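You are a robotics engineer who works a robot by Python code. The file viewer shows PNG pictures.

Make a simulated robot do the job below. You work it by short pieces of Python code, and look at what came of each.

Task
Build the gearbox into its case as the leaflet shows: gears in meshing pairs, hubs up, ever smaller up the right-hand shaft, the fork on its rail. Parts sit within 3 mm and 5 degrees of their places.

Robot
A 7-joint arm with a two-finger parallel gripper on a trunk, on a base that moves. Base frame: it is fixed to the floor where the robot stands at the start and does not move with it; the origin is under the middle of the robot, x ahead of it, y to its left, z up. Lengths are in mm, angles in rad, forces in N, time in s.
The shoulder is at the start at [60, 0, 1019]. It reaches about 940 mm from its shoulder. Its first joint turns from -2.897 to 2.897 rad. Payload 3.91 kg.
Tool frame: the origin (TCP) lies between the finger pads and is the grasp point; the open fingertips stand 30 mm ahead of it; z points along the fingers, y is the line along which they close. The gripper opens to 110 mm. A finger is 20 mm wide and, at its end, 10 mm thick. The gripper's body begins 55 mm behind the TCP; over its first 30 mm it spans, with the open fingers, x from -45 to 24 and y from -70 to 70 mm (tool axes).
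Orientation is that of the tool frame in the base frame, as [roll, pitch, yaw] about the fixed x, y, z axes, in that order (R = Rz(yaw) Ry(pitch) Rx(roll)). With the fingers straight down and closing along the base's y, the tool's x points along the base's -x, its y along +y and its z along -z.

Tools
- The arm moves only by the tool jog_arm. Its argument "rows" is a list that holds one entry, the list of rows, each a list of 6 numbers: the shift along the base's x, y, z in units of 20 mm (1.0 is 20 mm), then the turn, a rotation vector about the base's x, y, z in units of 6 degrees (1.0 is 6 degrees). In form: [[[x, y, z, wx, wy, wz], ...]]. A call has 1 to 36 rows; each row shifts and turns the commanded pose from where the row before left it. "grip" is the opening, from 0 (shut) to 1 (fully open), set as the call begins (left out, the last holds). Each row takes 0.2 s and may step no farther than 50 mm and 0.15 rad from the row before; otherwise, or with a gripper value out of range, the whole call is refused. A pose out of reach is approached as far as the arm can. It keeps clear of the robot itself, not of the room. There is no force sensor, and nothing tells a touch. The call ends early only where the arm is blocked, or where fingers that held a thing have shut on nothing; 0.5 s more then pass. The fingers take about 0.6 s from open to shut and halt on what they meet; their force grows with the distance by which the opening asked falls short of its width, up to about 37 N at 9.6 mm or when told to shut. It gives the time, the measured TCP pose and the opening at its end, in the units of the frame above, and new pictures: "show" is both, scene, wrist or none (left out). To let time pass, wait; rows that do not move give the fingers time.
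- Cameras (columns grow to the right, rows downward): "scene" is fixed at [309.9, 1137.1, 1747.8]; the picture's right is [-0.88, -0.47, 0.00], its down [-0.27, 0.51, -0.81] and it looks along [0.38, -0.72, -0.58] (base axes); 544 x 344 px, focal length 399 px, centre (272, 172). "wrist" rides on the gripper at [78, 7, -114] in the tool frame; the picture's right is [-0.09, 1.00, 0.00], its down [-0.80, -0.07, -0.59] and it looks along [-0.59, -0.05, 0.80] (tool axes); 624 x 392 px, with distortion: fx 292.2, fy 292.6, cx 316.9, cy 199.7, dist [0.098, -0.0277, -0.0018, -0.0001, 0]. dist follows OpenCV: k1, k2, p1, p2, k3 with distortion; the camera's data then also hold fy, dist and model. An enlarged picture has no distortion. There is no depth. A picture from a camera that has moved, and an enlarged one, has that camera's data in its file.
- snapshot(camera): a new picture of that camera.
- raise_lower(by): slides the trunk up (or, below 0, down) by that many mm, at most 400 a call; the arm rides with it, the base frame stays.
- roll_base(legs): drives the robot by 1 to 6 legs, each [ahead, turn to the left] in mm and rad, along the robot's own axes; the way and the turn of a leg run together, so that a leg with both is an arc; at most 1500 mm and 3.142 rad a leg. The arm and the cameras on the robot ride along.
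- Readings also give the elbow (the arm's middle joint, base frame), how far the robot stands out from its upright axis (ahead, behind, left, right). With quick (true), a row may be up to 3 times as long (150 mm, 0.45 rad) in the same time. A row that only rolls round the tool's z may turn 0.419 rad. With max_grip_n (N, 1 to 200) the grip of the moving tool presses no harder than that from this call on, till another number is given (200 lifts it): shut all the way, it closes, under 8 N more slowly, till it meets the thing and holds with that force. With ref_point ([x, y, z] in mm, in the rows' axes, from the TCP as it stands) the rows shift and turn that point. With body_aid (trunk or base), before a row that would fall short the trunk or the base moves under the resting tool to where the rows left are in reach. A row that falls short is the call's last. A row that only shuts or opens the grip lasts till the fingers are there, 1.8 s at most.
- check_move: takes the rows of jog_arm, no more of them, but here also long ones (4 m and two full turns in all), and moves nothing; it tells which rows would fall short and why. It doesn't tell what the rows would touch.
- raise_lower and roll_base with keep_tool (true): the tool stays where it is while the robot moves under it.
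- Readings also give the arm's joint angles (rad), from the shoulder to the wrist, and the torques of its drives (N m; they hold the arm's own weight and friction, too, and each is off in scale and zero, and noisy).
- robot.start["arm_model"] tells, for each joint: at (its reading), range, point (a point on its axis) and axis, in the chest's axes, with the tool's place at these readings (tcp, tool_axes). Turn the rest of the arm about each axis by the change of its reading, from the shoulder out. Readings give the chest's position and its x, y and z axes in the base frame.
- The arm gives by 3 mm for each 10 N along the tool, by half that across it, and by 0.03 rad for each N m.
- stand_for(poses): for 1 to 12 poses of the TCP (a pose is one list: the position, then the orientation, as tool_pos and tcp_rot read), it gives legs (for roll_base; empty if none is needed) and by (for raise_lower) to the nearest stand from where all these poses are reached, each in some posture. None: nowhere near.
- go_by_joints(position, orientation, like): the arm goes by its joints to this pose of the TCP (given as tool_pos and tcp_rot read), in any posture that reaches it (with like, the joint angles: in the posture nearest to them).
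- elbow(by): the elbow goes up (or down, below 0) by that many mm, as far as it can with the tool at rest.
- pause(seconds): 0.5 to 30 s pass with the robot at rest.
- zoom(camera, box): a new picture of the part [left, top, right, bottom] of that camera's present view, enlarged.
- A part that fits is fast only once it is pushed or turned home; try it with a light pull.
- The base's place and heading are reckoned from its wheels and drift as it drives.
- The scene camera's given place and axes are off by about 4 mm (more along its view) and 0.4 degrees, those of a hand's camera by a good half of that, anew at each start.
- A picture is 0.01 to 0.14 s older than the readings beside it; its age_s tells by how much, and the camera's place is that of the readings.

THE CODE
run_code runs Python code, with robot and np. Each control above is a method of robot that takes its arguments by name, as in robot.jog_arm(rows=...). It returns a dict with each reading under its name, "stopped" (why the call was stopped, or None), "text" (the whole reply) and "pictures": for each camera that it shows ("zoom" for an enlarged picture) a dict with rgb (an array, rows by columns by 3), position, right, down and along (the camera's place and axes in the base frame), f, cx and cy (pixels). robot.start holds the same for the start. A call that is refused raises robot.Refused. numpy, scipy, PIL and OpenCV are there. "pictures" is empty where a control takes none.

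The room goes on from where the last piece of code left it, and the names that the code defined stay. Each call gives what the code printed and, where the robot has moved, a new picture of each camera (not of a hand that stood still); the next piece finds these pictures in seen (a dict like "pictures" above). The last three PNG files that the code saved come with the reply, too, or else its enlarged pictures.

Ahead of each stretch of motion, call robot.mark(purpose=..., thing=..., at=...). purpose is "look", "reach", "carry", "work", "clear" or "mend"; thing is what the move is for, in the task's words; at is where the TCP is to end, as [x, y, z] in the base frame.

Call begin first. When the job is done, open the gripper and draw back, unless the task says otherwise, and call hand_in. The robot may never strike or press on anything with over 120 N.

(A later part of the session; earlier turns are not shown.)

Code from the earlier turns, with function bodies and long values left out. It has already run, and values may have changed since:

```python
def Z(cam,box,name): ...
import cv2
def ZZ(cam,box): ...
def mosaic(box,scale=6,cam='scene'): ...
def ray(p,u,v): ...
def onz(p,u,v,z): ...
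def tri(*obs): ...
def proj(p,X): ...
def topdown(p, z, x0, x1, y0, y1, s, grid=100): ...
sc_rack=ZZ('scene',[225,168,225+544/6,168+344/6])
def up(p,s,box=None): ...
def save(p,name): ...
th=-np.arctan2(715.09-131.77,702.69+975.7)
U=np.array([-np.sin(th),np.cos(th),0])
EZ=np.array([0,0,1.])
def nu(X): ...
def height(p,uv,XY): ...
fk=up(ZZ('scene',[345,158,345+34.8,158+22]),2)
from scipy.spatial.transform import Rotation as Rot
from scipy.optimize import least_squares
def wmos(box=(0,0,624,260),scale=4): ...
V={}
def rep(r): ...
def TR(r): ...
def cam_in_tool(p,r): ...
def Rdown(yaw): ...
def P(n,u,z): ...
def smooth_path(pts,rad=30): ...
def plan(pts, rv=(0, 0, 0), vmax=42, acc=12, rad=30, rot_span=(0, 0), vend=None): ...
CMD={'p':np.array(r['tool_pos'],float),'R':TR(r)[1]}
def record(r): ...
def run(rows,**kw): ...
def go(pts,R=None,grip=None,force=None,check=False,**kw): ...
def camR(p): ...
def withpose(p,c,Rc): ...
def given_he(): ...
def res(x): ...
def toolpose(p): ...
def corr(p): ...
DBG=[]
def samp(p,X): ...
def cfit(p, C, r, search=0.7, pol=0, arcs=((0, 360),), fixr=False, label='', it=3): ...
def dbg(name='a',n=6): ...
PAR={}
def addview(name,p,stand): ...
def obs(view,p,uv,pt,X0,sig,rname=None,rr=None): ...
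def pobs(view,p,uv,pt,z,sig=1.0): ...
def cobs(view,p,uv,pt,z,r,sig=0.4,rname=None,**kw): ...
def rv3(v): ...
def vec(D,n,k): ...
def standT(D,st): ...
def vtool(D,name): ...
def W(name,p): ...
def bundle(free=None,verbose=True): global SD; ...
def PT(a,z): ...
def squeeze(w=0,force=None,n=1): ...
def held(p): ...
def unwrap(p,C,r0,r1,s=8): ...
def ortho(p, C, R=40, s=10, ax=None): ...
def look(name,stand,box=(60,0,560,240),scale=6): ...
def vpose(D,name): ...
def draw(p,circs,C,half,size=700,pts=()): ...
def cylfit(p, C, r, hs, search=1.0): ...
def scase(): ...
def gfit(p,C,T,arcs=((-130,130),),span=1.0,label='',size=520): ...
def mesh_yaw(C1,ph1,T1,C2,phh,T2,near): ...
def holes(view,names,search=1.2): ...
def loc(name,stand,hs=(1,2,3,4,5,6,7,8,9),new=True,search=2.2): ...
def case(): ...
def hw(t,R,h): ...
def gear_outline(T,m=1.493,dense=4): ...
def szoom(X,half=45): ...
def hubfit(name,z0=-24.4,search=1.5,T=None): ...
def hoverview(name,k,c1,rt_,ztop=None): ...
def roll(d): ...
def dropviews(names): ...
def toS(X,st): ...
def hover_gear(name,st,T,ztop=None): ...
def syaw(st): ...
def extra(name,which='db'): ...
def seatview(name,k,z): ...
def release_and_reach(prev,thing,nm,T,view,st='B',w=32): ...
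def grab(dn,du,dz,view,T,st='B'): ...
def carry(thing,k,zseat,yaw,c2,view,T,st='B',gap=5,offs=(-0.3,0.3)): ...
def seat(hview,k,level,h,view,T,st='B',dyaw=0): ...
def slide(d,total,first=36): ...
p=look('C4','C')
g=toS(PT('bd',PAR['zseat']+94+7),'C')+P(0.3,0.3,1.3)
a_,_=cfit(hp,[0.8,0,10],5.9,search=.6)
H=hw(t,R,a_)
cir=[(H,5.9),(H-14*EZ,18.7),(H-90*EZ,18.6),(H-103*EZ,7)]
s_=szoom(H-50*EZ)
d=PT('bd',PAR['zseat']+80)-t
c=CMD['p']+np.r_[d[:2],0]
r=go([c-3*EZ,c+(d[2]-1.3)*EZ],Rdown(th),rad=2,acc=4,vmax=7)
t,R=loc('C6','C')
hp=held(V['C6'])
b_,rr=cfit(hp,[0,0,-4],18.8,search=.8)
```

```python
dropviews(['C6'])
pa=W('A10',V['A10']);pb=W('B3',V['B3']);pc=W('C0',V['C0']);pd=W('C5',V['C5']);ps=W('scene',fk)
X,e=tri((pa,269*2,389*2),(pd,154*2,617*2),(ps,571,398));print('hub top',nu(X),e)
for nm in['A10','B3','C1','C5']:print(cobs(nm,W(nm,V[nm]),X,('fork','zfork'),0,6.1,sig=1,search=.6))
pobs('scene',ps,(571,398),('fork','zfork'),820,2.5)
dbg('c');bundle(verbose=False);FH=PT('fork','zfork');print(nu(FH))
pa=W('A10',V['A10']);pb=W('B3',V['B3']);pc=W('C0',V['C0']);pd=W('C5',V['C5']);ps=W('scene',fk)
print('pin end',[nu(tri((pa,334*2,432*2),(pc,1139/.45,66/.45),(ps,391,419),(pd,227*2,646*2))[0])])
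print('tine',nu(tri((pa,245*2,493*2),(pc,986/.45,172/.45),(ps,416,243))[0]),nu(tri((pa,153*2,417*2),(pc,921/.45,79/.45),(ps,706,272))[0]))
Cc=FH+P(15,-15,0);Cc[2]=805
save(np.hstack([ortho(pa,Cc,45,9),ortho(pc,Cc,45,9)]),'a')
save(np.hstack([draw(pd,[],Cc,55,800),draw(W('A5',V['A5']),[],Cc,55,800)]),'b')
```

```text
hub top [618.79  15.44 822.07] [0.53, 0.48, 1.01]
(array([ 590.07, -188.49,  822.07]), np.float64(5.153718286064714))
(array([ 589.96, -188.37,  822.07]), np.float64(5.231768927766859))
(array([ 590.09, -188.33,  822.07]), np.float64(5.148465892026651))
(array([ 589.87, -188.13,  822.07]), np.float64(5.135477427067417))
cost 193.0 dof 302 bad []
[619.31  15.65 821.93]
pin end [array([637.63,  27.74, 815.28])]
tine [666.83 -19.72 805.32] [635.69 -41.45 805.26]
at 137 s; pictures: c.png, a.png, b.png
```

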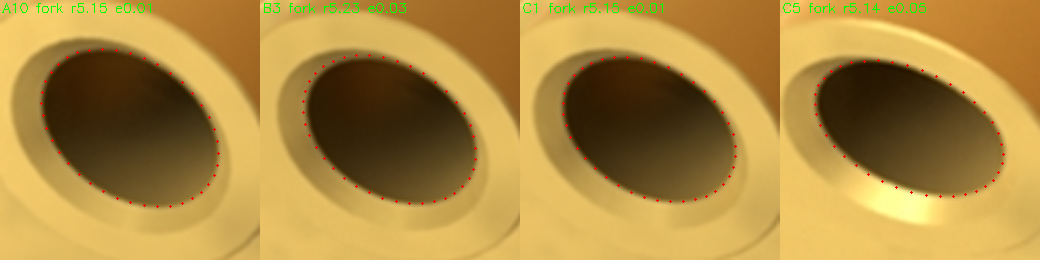

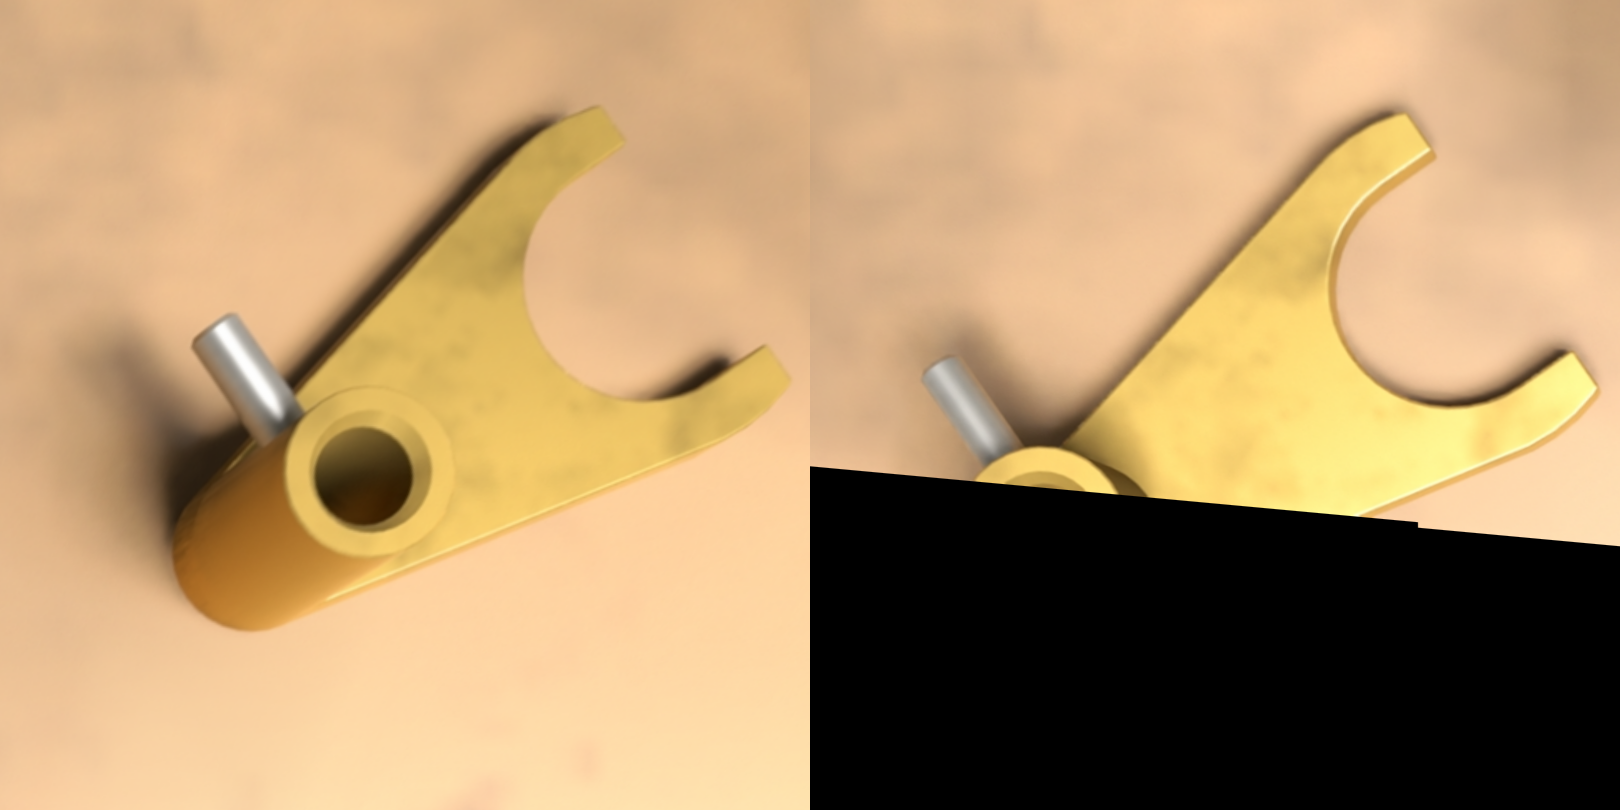

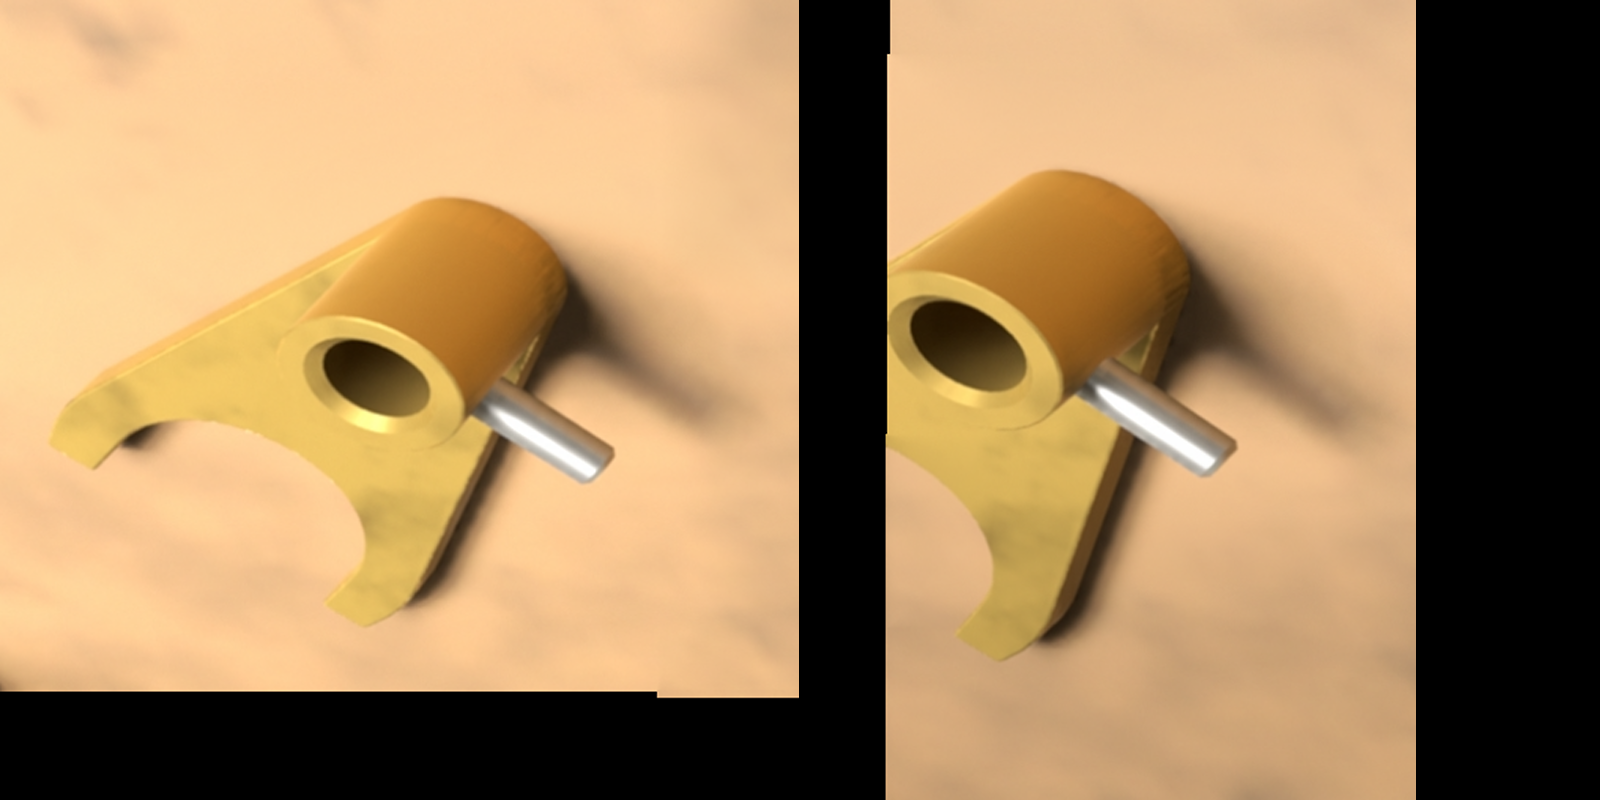

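```python
c=CMD['p'];robot.mark(purpose='clear',thing='shift drum',at=(c+60*EZ).round().tolist())
squeeze(44)
t,R=loc('C7','C');p=W('C7',V['C7']);print('drum',nu(cfit(p,PT('bd',910.5),18.8,search=1)[0]-PT('bd',910.5)));DBG.clear();dropviews(['C7'])
yawF=th+np.radians(34.6)
g=toS(np.r_[FH[:2],868],'C')+1.3*EZ
robot.mark(purpose='reach',thing='fork',at=(g-30*EZ).round().tolist())
r=go([c+68*EZ,np.r_[g[:2],978],g],Rdown(yawF-syaw('C')),rad=[22,60],acc=12,rot_span=(55,20))
p=look('C8','C',box=(130,20,470,230));save(up(p,.75),'a')
```

```text
t 137.6 stopped None pos [581.5  36.3 913.9] nu [537.36 225.19 913.9 ] rot [3.141, -0.003, 2.807] w 43.4
  q [1.25, 0.251, -0.3, 2.267, 0.122, 0.639, -0.082] tau [-0.97, -11.31, -0.7, -4.32, -0.01, 0.12, 0.06]
  rows 1 ["joints allow a turn about the tool's z of: [4.014, -3.665]"] trunk [-464.0, 146.0]
  read-cmd [ 0.26 -0.2  -1.41] rot mrad [ 1.54  2.64 -0.11] cam in cmd [  76.08    6.48 -112.79] cam in read [  76.74    6.64 -113.97]
cost 198.7 dof 571 bad []
cost 198.6 dof 571 bad []
C7 [1, 2, 3, 4, 5, 6] tool [537.03 221.55 912.99] axis [-1.95 -1.48] tool-cmd [-0.01 -3.75 -2.33] d [-0.59  0.04 -0.46  0.3   0.15 -1.84]
drum [-0.09  0.24  0.  ]
t 140.7 stopped None pos [ 590.2 -186.4  867.8] nu [618.68  17.68 867.8 ] rot [3.141, -0.007, -2.885] w 43.4
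  q [1.733, 0.583, -0.298, 1.892, 0.244, 0.707, -1.206] tau [-0.28, -17.83, -1.92, -5.19, -0.09, 0.15, 0.06]
  rows 13 ["joints allow a turn about the tool's z of: [4.887, -2.443]"] trunk [-464.0, 146.0]
  read-cmd [-0.19 -0.55 -1.61] rot mrad [-1.23  6.92 -7.49] cam in cmd [  77.23    7.05 -112.49] cam in read [  77.75    7.02 -113.55]
at 141 s; pictures: scene, wrist, a.png
```

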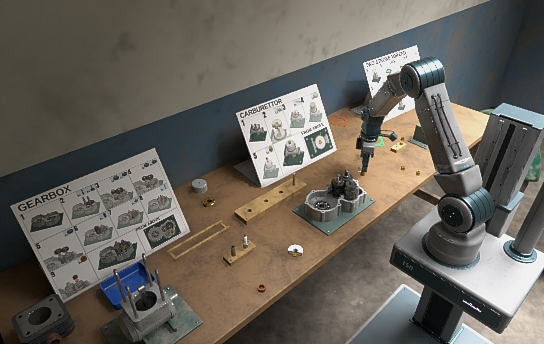

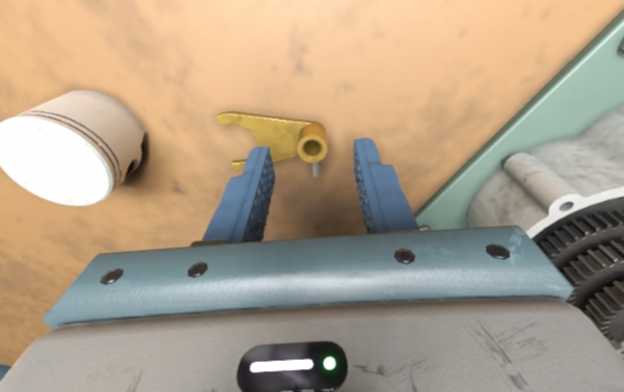

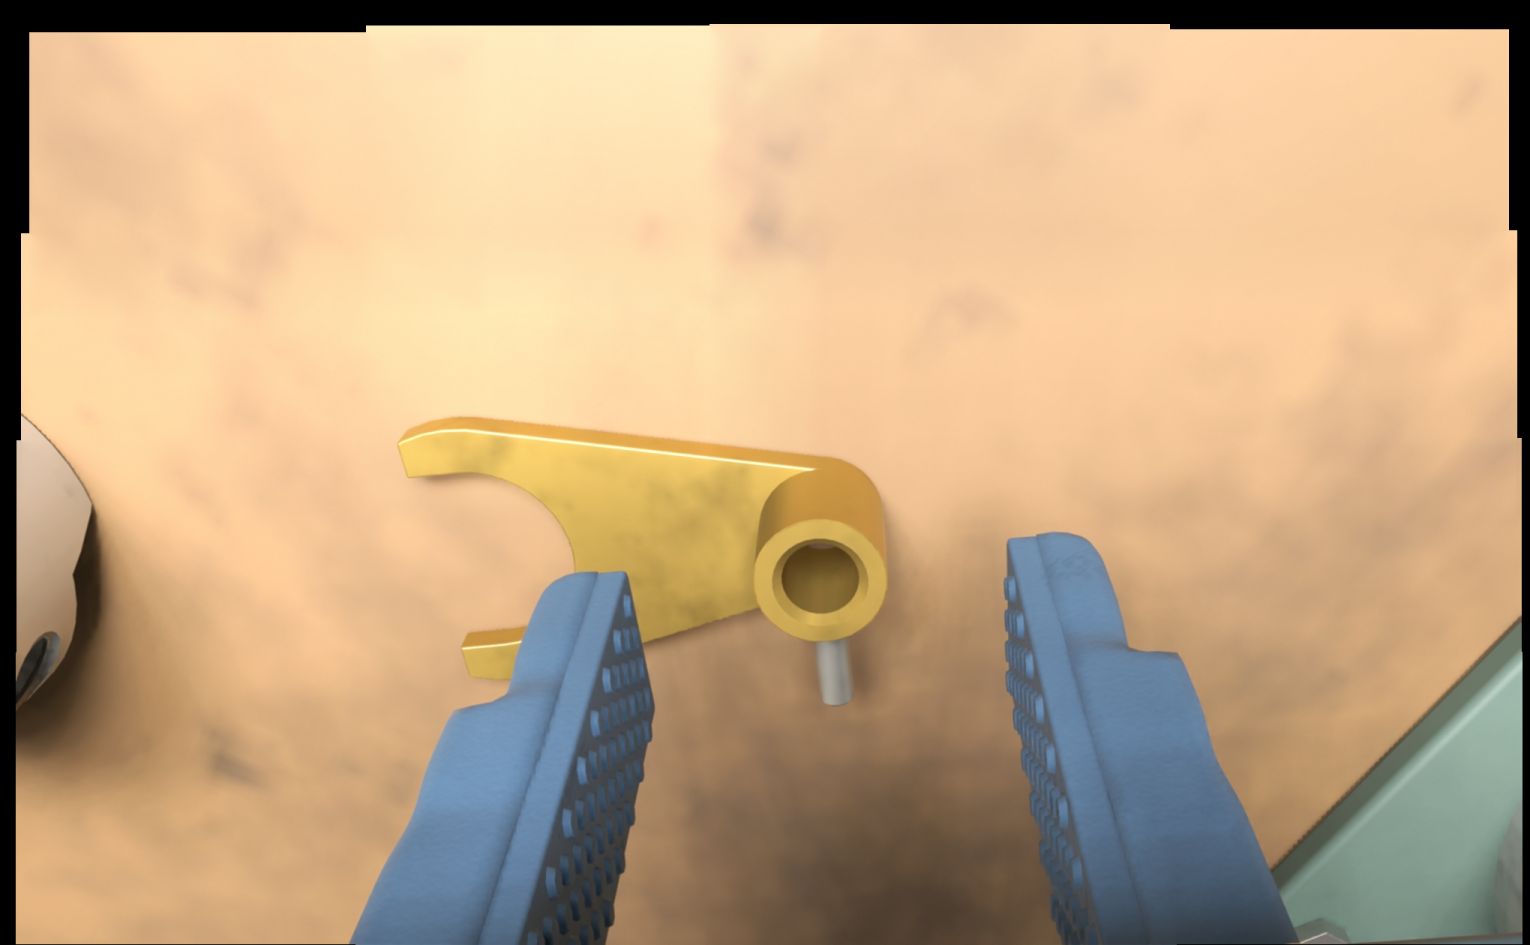

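```python
p=W('C8',V['C8']);q=up(p,.75)
Cb,rb=cfit(p,onz(q,820,579,821.9),5.15,search=.5,pol=1);print('bore',nu(Cb),rb)
Ct,rt_=cfit(p,onz(q,820,582,823),8.9,search=.5);print('top',nu(Ct),rt_)
Cth,rth=cfit(p,onz(q,484,560,805.3),13.9,search=1,arcs=[(-40,60)]);print('throat',nu(Cth),rth)
dbg('b')
Zq=up(p,2.4,[500,520,1200,970]);save(Zq,'a')
t,R=vtool(PAR,'C8');print(nu(t),nu(R[:,2])*1000)
```

```text
bore [620.24  14.98 821.9 ] 5.173531735967166
top [620.17  14.89 823.  ] 8.899379730349855
throat [649.75 -26.31 805.3 ] 14.215667819500627
[619.04  15.06 867.13] [  -5.14   -2.76 -999.98]
at 141 s; pictures: b.png, a.png
```

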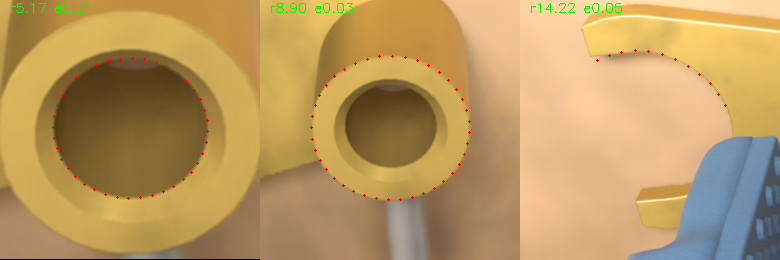

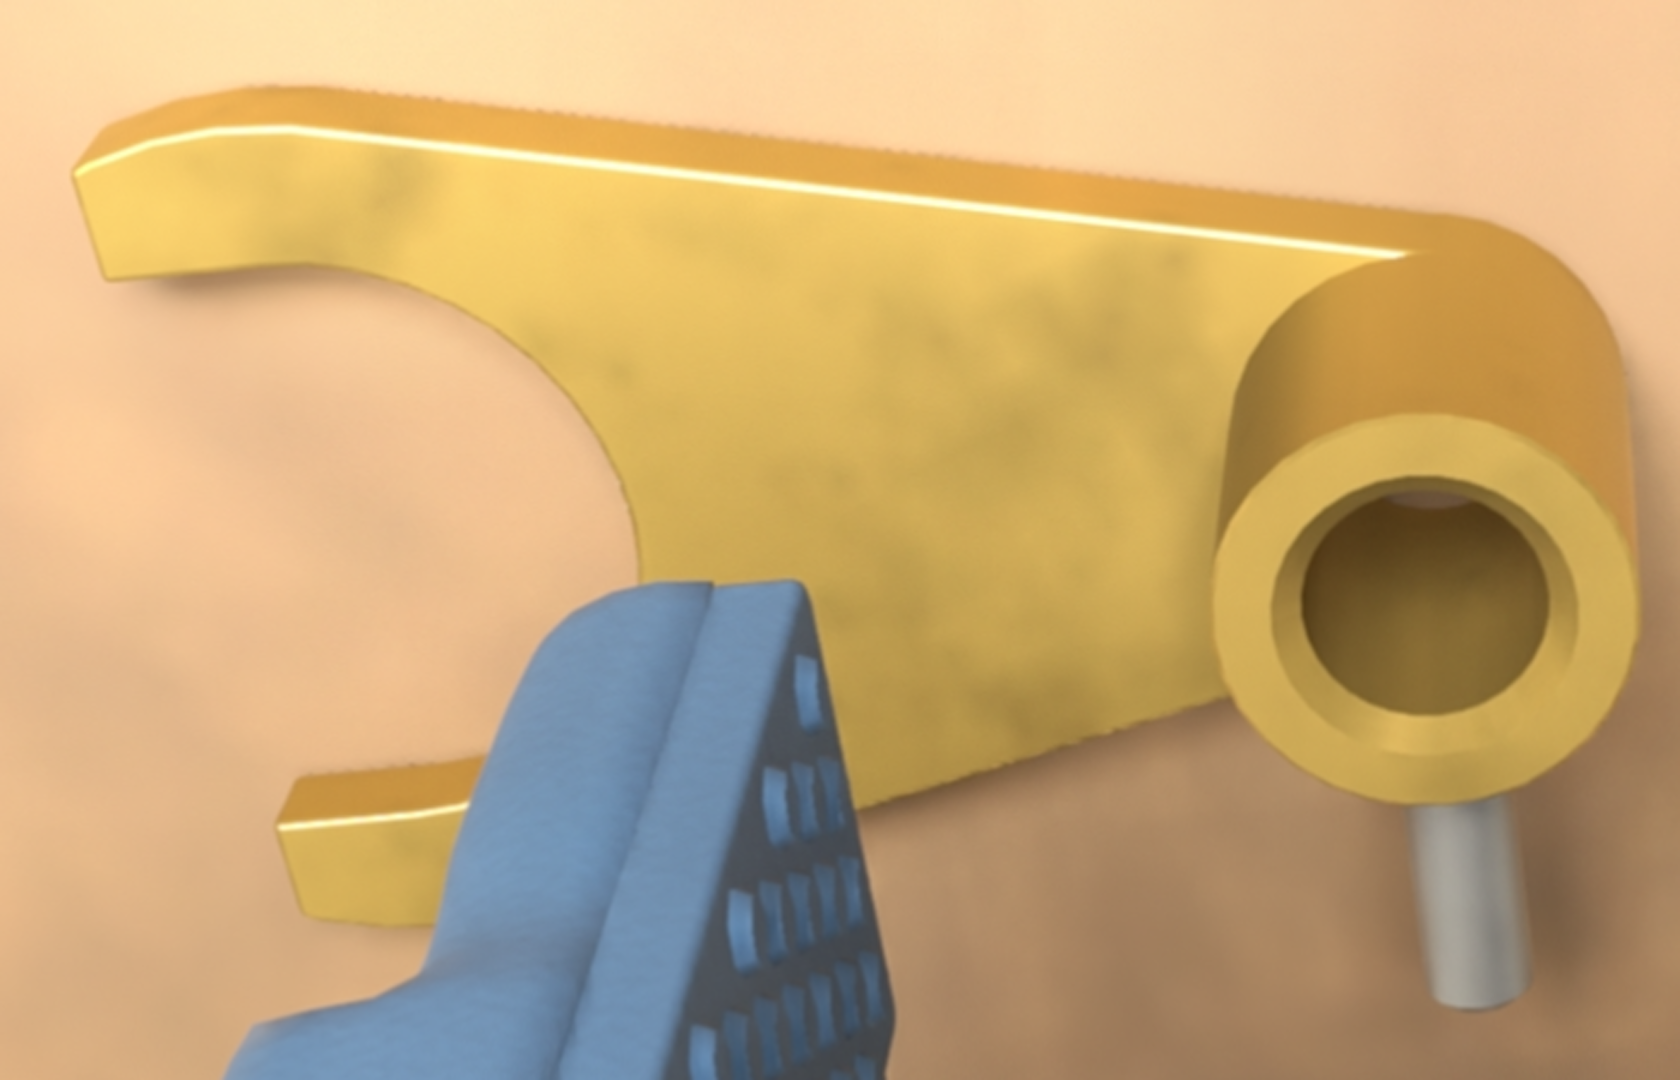

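```python
for zp in(804.8,805.3,805.8):
    pts=[onz(Zq,*uv,zp) for uv in[(73,174),(106,280),(277,827),(305,915)]]
    m=np.mean(pts,0);ax_=(m-Ct)*[1,1,0];L=np.linalg.norm(ax_);ax_/=L;lat=np.cross(EZ,ax_)
    print(zp,'L',round(L,2),'ang',round(np.degrees(np.arctan2(ax_[1],ax_[0])-th),2),[(round((x-Ct)@ax_,2),round((x-Ct)@lat,2)) for x in pts],'bottom',height(Zq,(298,777),pts[2])[2].round(2))
    F=lambda X:np.array([(X-Ct)@ax_,(X-Ct)@lat,X[2]])
    print('  throat',F(onz(Zq,641,575,zp)),F(onz(Zq,610,452,zp)),F(onz(Zq,305,263,zp)),'hub foot r',[round(float(np.linalg.norm((onz(Zq,*uv,zp)-Ct)[:2])),2) for uv in[(1395,259),(1270,328),(1330,278)]],'edges',F(onz(Zq,290,128,zp)),F(onz(Zq,1395,254,zp)),F(onz(Zq,860,808,zp)),F(onz(Zq,1225,697,zp)))
for zb in(800.5,801,801.5):print(zb,[round(float(np.linalg.norm((onz(Zq,*uv,zb)-Ct)[:2])),2) for uv in[(1450,213),(1530,240),(1600,310)]])
for z in (814,815,816):print('pin',F(onz(Zq,1436,990,z)),F(onz(Zq,1531,980,z)))
# drum grooves from the held views
pd_=W('C5',V['C5']);t5,R5=vtool(PAR,'C5');H=hw(t5,R5,[0,0,10]);
ps=W('scene',sc_rack);D0=PT('rdrum','zdtop');d=ps['position']-D0;d[2]=0;d/=np.linalg.norm(d)
zz=np.arange(0,100,0.1);a=np.radians(np.linspace(-40,40,200));Xs=D0+18.8*(np.cos(a)[None,:,None]*d+np.sin(a)[None,:,None]*np.cross(EZ,d))-zz[:,None,None]*EZ
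i1=samp(ps,Xs).astype(np.uint8)
pw=W('C4',V['C4']);d=pw['position']-D0;d[2]=0;d/=np.linalg.norm(d);Xs=D0+18.8*(np.cos(a)[None,:,None]*d+np.sin(a)[None,:,None]*np.cross(EZ,d))-zz[:,None,None]*EZ
im=np.ascontiguousarray(np.hstack([i1,samp(pw,Xs).astype(np.uint8)]))
for z in range(0,100,5):cv2.line(im,(190,z*10),(210,z*10),(255,0,0));cv2.putText(im,str(z),(212,z*10+4),0,.4,(255,255,0))
save(im,'a')
```

```text
804.8 L 57.07 ang -54.47 [(np.float64(56.85), np.float64(-18.62)), (np.float64(56.91), np.float64(-13.79)), (np.float64(57.24), np.float64(13.76)), (np.float64(57.27), np.float64(18.65))] bottom 799.95
  throat [ 36.86   2.84 804.8 ] [ 36.83  -3.28 804.8 ] [ 48.   -13.54 804.8 ] hub foot r [8.22, 8.54, 8.4] edges [ 46.94 -19.53 804.8 ] [  0.43  -8.44 804.8 ] [ 29.32  15.97 804.8 ] [ 11.13  12.13 804.8 ]
805.3 L 56.87 ang -54.69 [(np.float64(56.73), np.float64(-18.57)), (np.float64(56.77), np.float64(-13.75)), (np.float64(56.99), np.float64(13.72)), (np.float64(57.0), np.float64(18.6))] bottom 800.47
  throat [ 36.71   2.75 805.3 ] [ 36.7   -3.35 805.3 ] [ 47.88 -13.54 805.3 ] hub foot r [8.42, 8.64, 8.57] edges [ 46.85 -19.51 805.3 ] [  0.43  -8.63 805.3 ] [ 29.15  15.81 805.3 ] [ 11.02  11.92 805.3 ]
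805.8 L 56.68 ang -54.92 [(np.float64(56.61), np.float64(-18.52)), (np.float64(56.63), np.float64(-13.71)), (np.float64(56.74), np.float64(13.68)), (np.float64(56.74), np.float64(18.55))] bottom 800.98
  throat [ 36.56   2.67 805.8 ] [ 36.58  -3.41 805.8 ] [ 47.77 -13.54 805.8 ] hub foot r [8.62, 8.75, 8.73] edges [ 46.76 -19.5  805.8 ] [  0.43  -8.83 805.8 ] [ 28.97  15.66 805.8 ] [ 10.91  11.71 805.8 ]
800.5 [8.58, 8.58, 8.71]
801 [8.77, 8.74, 8.79]
801.5 [8.96, 8.91, 8.88]
pin [  2.31  23.64 814.  ] [ -2.15  23.58 814.  ]
pin [  2.23  23.03 815.  ] [ -2.2   22.97 815.  ]
pin [  2.15  22.43 816.  ] [ -2.26  22.36 816.  ]
at 141 s; pictures: a.png
```

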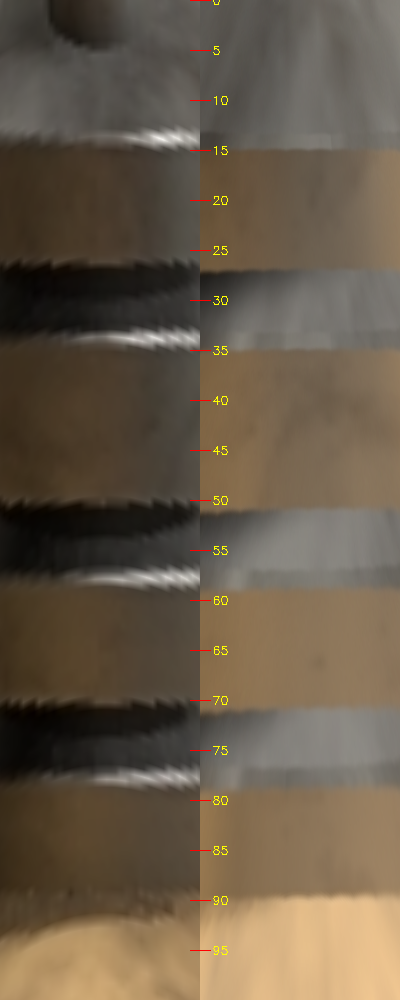

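```python
t,R=vtool(PAR,'C8');g=CMD['p']+P(1.1,-0.1,-29)
CMD['R']=rv3([-0.5,3,0])@CMD['R']
r=go([g+16*EZ,g],Rdown(th+np.radians(35.1)-syaw('C')),rad=8,acc=8,grip=30,rot_span=(0,8))
r=squeeze()
p=look('C9','C',box=(130,20,470,230));Zq=up(held(p),1.9,[500,540,1350,1100]);save(Zq,'a')
```

```text
t 141.8 stopped None pos [ 591.1 -186.4  838.9] nu [619.53  17.98 838.9 ] rot [3.139, 0.001, -2.868] w 29.1
  q [1.761, 0.635, -0.267, 1.899, 0.271, 0.644, -1.246] tau [-0.01, -17.22, -1.49, -4.99, 0.01, -0.03, -0.05]
  rows 4 ["joints allow a turn about the tool's z of: [4.887, -2.443]"] trunk [-464.0, 146.0]
  read-cmd [-0.3  -0.1  -1.51] rot mrad [ 2.77 -0.26  0.78] cam in cmd [  77.74    5.66 -112.59] cam in read [  77.32    6.03 -114.16]
t 142.3 stopped None pos [ 591.2 -186.5  838.9] nu [619.66  17.92 838.9 ] rot [3.139, 0.001, -2.868] w 16.8
  q [1.761, 0.635, -0.267, 1.899, 0.271, 0.644, -1.246] tau [-0.24, -18.13, -2.12, -4.47, 0.04, -0.08, 0.06]
  rows 1 ["joints allow a turn about the tool's z of: [4.887, -2.443]"] trunk [-464.0, 146.0]
  read-cmd [-0.2  -0.2  -1.51] rot mrad [ 2.77 -0.26  0.78] cam in cmd [  77.65    5.63 -112.49] cam in read [  77.29    6.13 -114.06]
at 142 s; pictures: scene, wrist, a.png
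```

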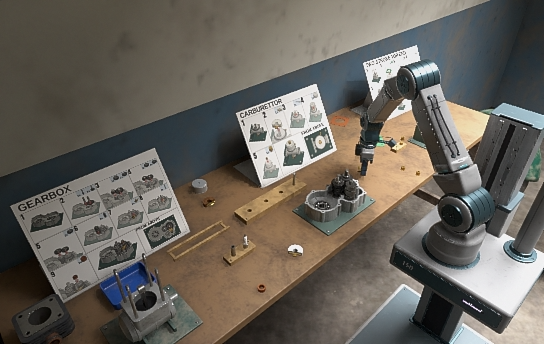

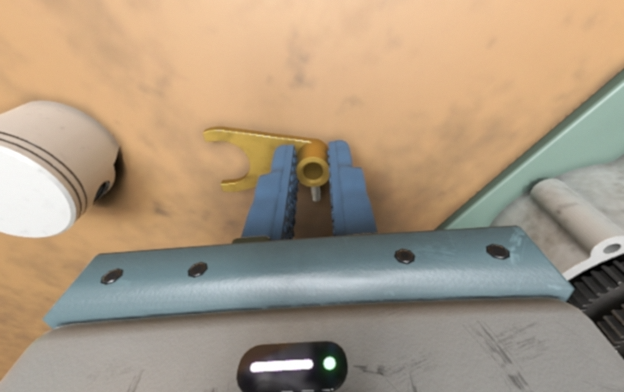

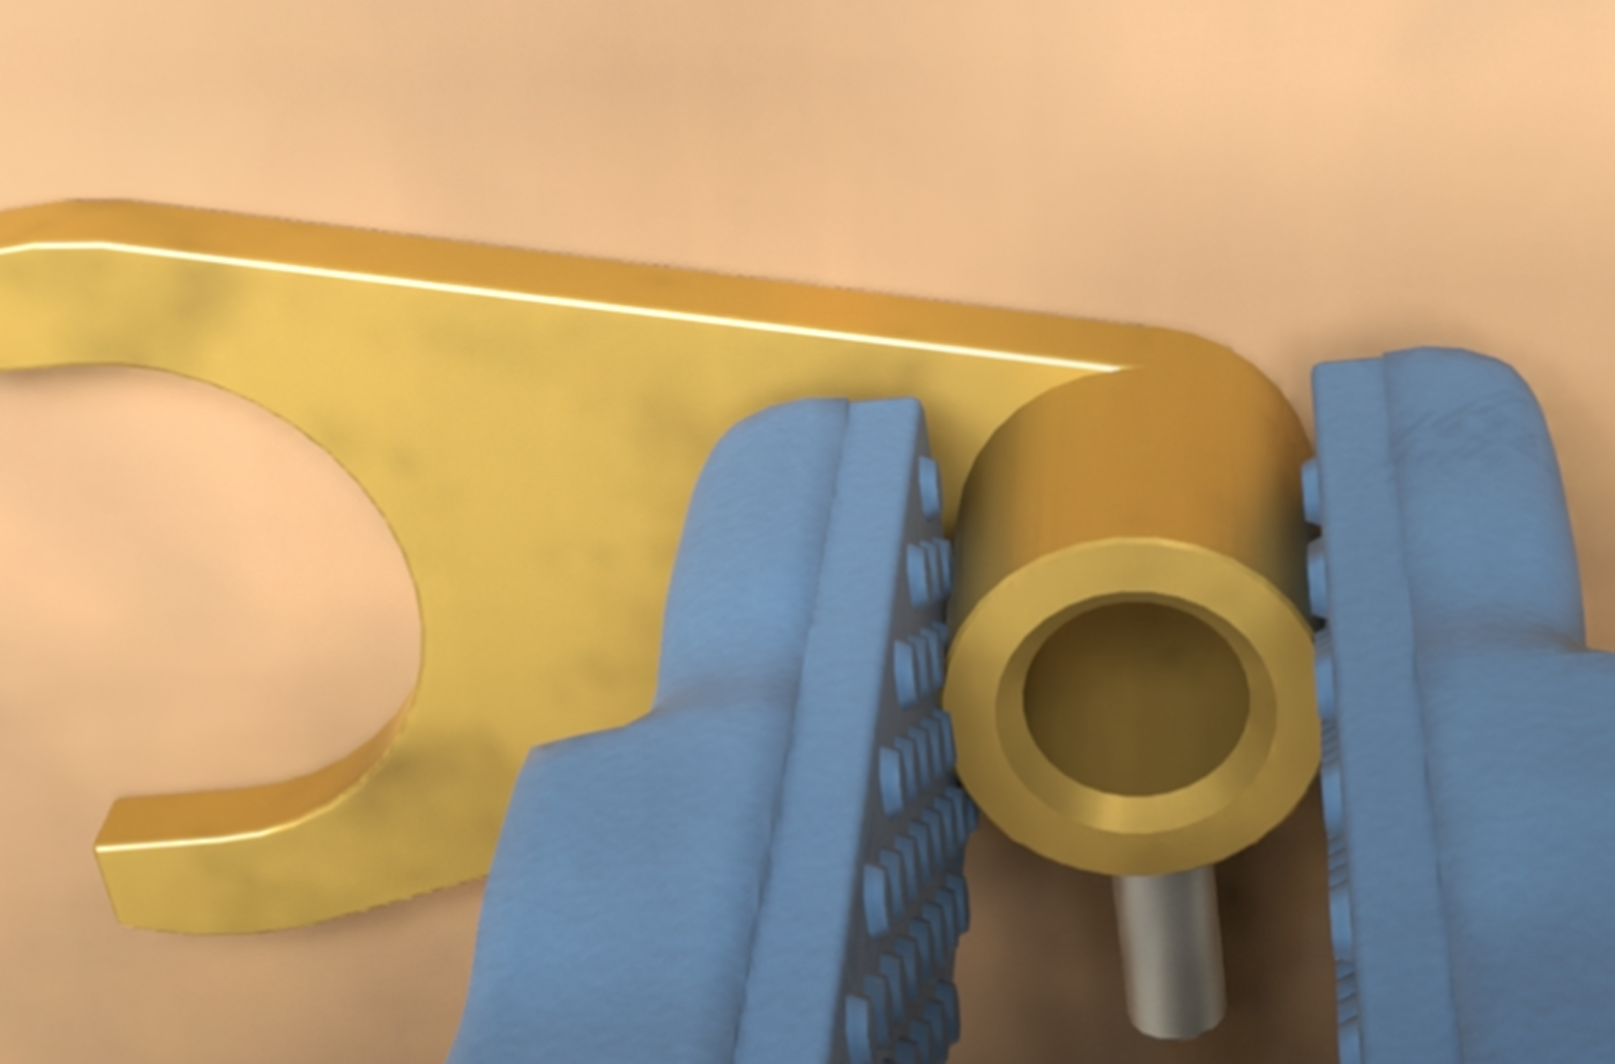

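```python
dropviews(['C9'])
AX=PT('bo',0)-PT('bb',0);print(np.linalg.norm(AX));AX/=np.linalg.norm(AX);LT=np.cross(EZ,AX);angF=np.arctan2(AX[1],AX[0]);print(np.degrees(angF-th))
robot.mark(purpose='carry',thing='fork',at=toS(PT('bb',PAR['zboss']+37),'C').round().tolist())
c=CMD['p'];g=toS(PT('bb',PAR['zboss']+37+5)-34*AX-4*LT,'C')+1.8*EZ
r=go([np.r_[c[:2],925],g-45*LT+40*EZ,g],Rdown(angF+np.pi/2-syaw('C')),rad=[50,35],acc=9,vmax=36,rot_span=(25,65))
t,R=loc('C10','C');p=W('C10',V['C10']);save(up(p,.5),'a')
Zq=up(held(p),1.7,[830,660,1780,1220]);save(Zq,'b')
s10=szoom(PT('bb',890)-10*AX);S10=up(s10,3);save(S10,'c')
```

```text
49.98989230204864
-1.008863139559873
t 145.4 stopped None pos [533.9   7.9 924.2] nu [501.72 182.73 924.2 ] rot [-3.14, 0.001, -1.932] w 16.8
  q [1.574, 0.148, -0.077, 2.367, 0.023, 0.627, -1.655] tau [-0.65, -9.36, -0.01, -4.88, 0.09, -0.02, 0.02]
  rows 13 ["joints allow a turn about the tool's z of: [5.76, -1.396]"] trunk [-464.0, 146.0]
  read-cmd [-1.33 -1.47  1.03] rot mrad [ 0.38 -1.84 -3.8 ] cam in cmd [  79.01    7.56 -112.93] cam in read [  77.08    6.36 -111.99]
cost 202.8 dof 573 bad []
cost 202.8 dof 573 bad []
C10 [4, 5, 6, 7] tool [501.07 180.29 922.35] axis [1.89 1.41] tool-cmd [-1.42 -4.26 -0.82] d [-0.85  0.72  0.59  0.72  0.46 -1.29]
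at 145 s; pictures: scene, wrist, a.png, b.png, c.png
```

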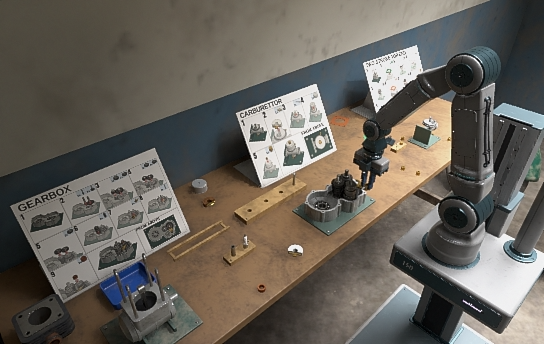

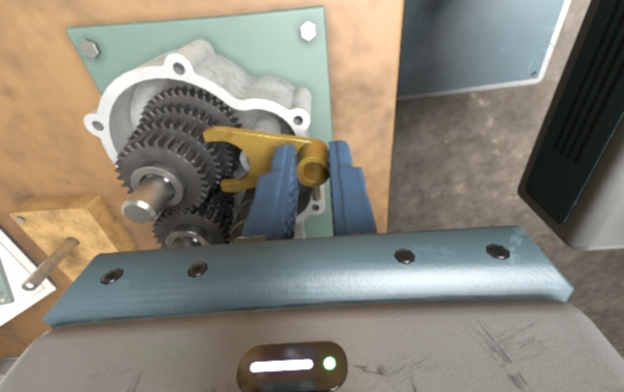

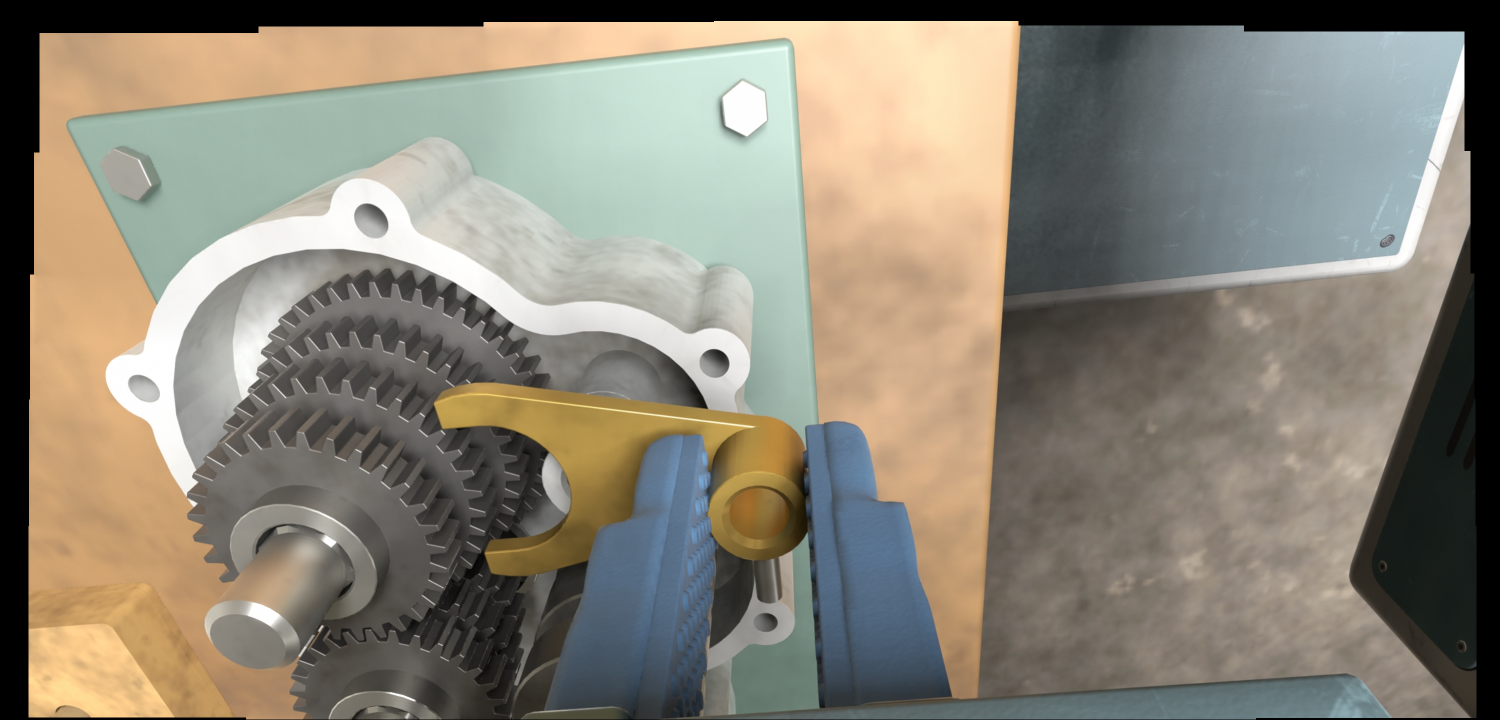

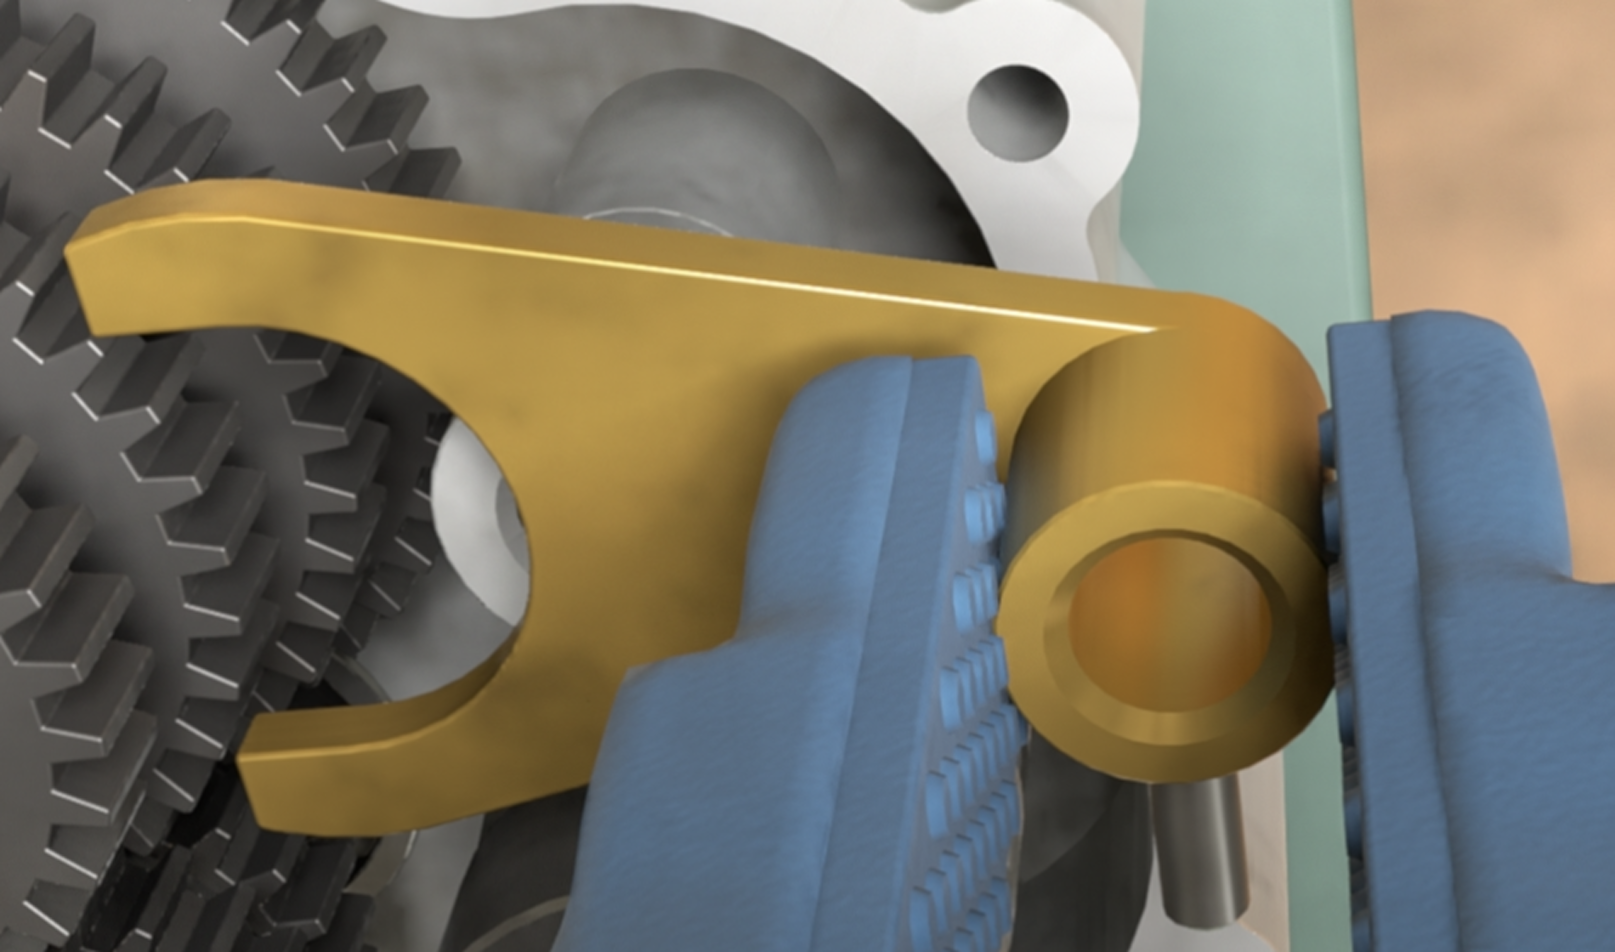

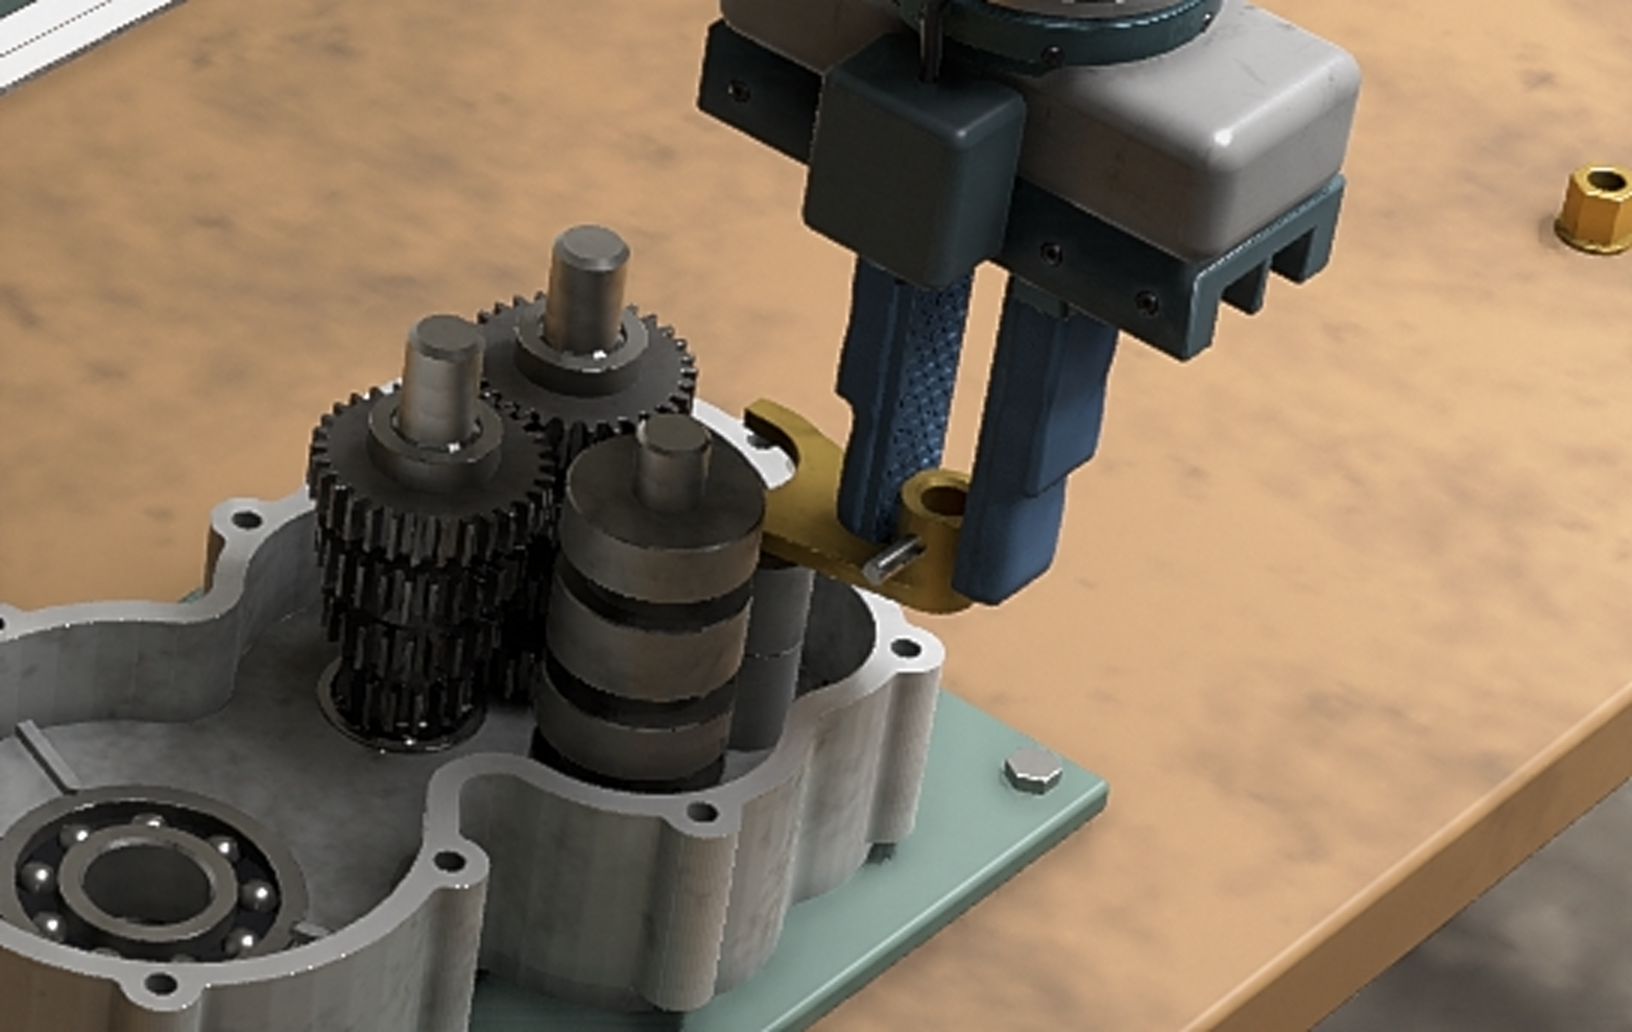

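```python
q=up(W('C10',V['C10']),.5);pobs('C10',q,(744,109),('pb3','zpb'),812,1);pobs('C10',q,(127,175),('pb4','zpb'),812,1)
q=up(W('C5',V['C5']),.5);pobs('C5',q,(377,185),('pb3','zpb'),812,1);pobs('C5',q,(1373,113),('pb2','zpb'),812,1)
for nm,arcs in[('C3',[(-120,120)]),('C10',[(-130,130)])]:print(cobs(nm,W(nm,V[nm]),PT('bo',902.5),('t4','zt4'),0,12.9,sig=.9,search=.8,arcs=arcs))
print(cobs('C10',W('C10',V['C10']),PT('bo',924.5),('so','zso'),0,5.87,sig=.9,search=.6));print(cobs('C3',W('C3',V['C3']),PT('bo',924.5),('so','zso'),0,5.87,sig=.9,search=.6))
pobs('scene',S10,(591,247),('so','zso'),924.5,2);pobs('scene',S10,(583,331),('t4','zt4'),902.5,2)
dropviews(['C8']);bundle();print(nu(PT('t4','zt4')-PT('bo','zboss')),nu(PT('so','zso')-PT('bo','zboss')))
Zq=held(Zq);hp=held(V['C10'])
Ch,rh=cfit(hp,onz(Zq,1171,635,-15),8.9,search=.5);Cb,rb=cfit(hp,Ch-1.1*EZ,5.17,search=.4);print(Ch,rh,Cb,rb);dbg()
FM=np.array([[56.54,-18.5,4.9],[56.55,-13.69,4.9],[56.58,13.66,4.9],[56.58,18.52,4.9],[56.58,13.66,0.08],[0,0,21.8]])
UV=np.array([(65,251),(94,337),(238,759),(264,828),(256,715),proj(Zq,Ch)])
def fpose(x):return x[:3],rv3(x[3:])@Rot.from_euler('z',-np.pi/2).as_matrix()
def rs(x):
    o,Rf=fpose(x);return np.r_[(proj(Zq,FM@Rf.T+o)-UV).ravel()/1.5,x[3:5]/6]
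s=least_squares(rs,[0,0,-37,0,0,0]);print('fork in hand',s.x,np.sqrt(np.diag(np.linalg.inv(s.jac.T@s.jac))),s.fun);FX=s.x
def fc(X):X=X-PT('bb','zboss');return np.array([X@AX,X@LT,X[2]])
def forkstate(view):
    t,R=vtool(PAR,view);o,Rf=fpose(FX)
    out=[fc(hw(t,R,o+Rf@m)) for m in([0,0,0],[50,0,0],[56.5,-16,0],[56.5,16,0],[0,22,0])]
    print('hub',out[0],'throat',out[1],'tines',out[2],out[3],'pin',out[4]);return out
forkstate('C10');pw=W('C10',Zq);ps=W('scene',S10)
for nm,a,b in[('hub',proj(Zq,Ch),(942,497)),('tine',(94,337),(746,409)),('tine o',(65,251),(762,400)),('pin',(1207,911),(875,572))]:
    X,e=tri((pw,*a),(ps,*b));print(nm,fc(X),e)
```

```text
(array([614.01, -19.02, 902.5 ]), np.float64(12.90698985462531))
(array([613.88, -19.21, 902.5 ]), np.float64(12.962015941428712))
(array([614.18, -18.82, 924.5 ]), np.float64(5.874179724971489))
(array([614.17, -18.8 , 924.5 ]), np.float64(5.899562704815832))
cost 211.4 dof 324 bad []
he [ 0.88  2.13  0.39 -1.48 -2.54  3.64] +- [0.22 0.15 0.35 0.73 0.82 0.86]
scene [ 3.72  0.67 -3.03 -0.51  3.08 -1.92]
C3 [ 0.72  0.15 -0.21  0.49 -1.6  -0.5 ]
C4 [-0.64 -0.08 -0.59  0.29 -0.17 -0.01]
C5 [ 0.02  0.25  0.07 -1.05 -0.74  1.26]
C10 [-0.61  0.4   0.43  0.5   0.41 -0.99]
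stand B [-0.16 -4.77  0.03 -0.26 -0.01  1.17]
stand C [-1.37 -2.54 -0.13 -0.7  -0.18  5.01]
stand S [ -3.55  -7.81  -0.02  -0.18   0.12 -18.74]
{'ztop': (914.35, 0.5), 'zdtop': (914.09, 0.5), 'zrail': (875.72, 0.78), 'zrhub': (840.66, 0.65), 'zrb': (824.52, 0.59), 'zrim': (858.28, 0.42), 'zpb': (811.87, 0.49), 'zhubT': (816.79, 0.46), 'znut': (815.02, 0.61), 'zcb': (809.19, 0.59), 'Rtop': (5.94, 0.04), 'zseat': (834.59, 0.62), 'zboss': (878.92, 0.46), 'Rboss': (9.85, 0.05), 'zring': (834.34, 0.52), 'Rring': (10.12, 0.06), 'zcst': (916.33, 0.96), 'zgas': (801.42, 0.7), 'zfork': (821.81, 0.87), 'zt4': (902.01, 0.46), 'zso': (924.11, 0.44)}
[ 0.11 -0.33 23.09] [ 0.18  0.03 45.19]
[ -0.44   0.12 -15.  ] 8.864842648009002 [ -0.35   0.12 -16.1 ] 5.151086071223208
fork in hand [  0.01   0.01 -37.64  -2.42   2.18  -1.34] [0.18 0.1  0.34 3.18 3.07 1.85] [ 0.09  0.67 -0.27 -0.83  0.15  0.6  -1.83 -0.57  1.88  0.22  0.01 -0.07 -0.4   0.36]
hub [-35.03  -5.19   5.78] throat [14.97 -5.54  5.99] tines [ 21.36 -21.59   6.03] [21.59 10.41  6.  ] pin [-34.87  16.81   5.76]
hub [-34.56  -4.44  26.82] [0.54, 0.54]
tine [ 21.57 -18.97  10.31] [0.11, 0.11]
tine o [ 21.45 -23.92  10.21] [0.21, 0.21]
pin [-35.02  17.24  20.71] [0.21, 0.21]
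at 145 s; pictures: a.png
```

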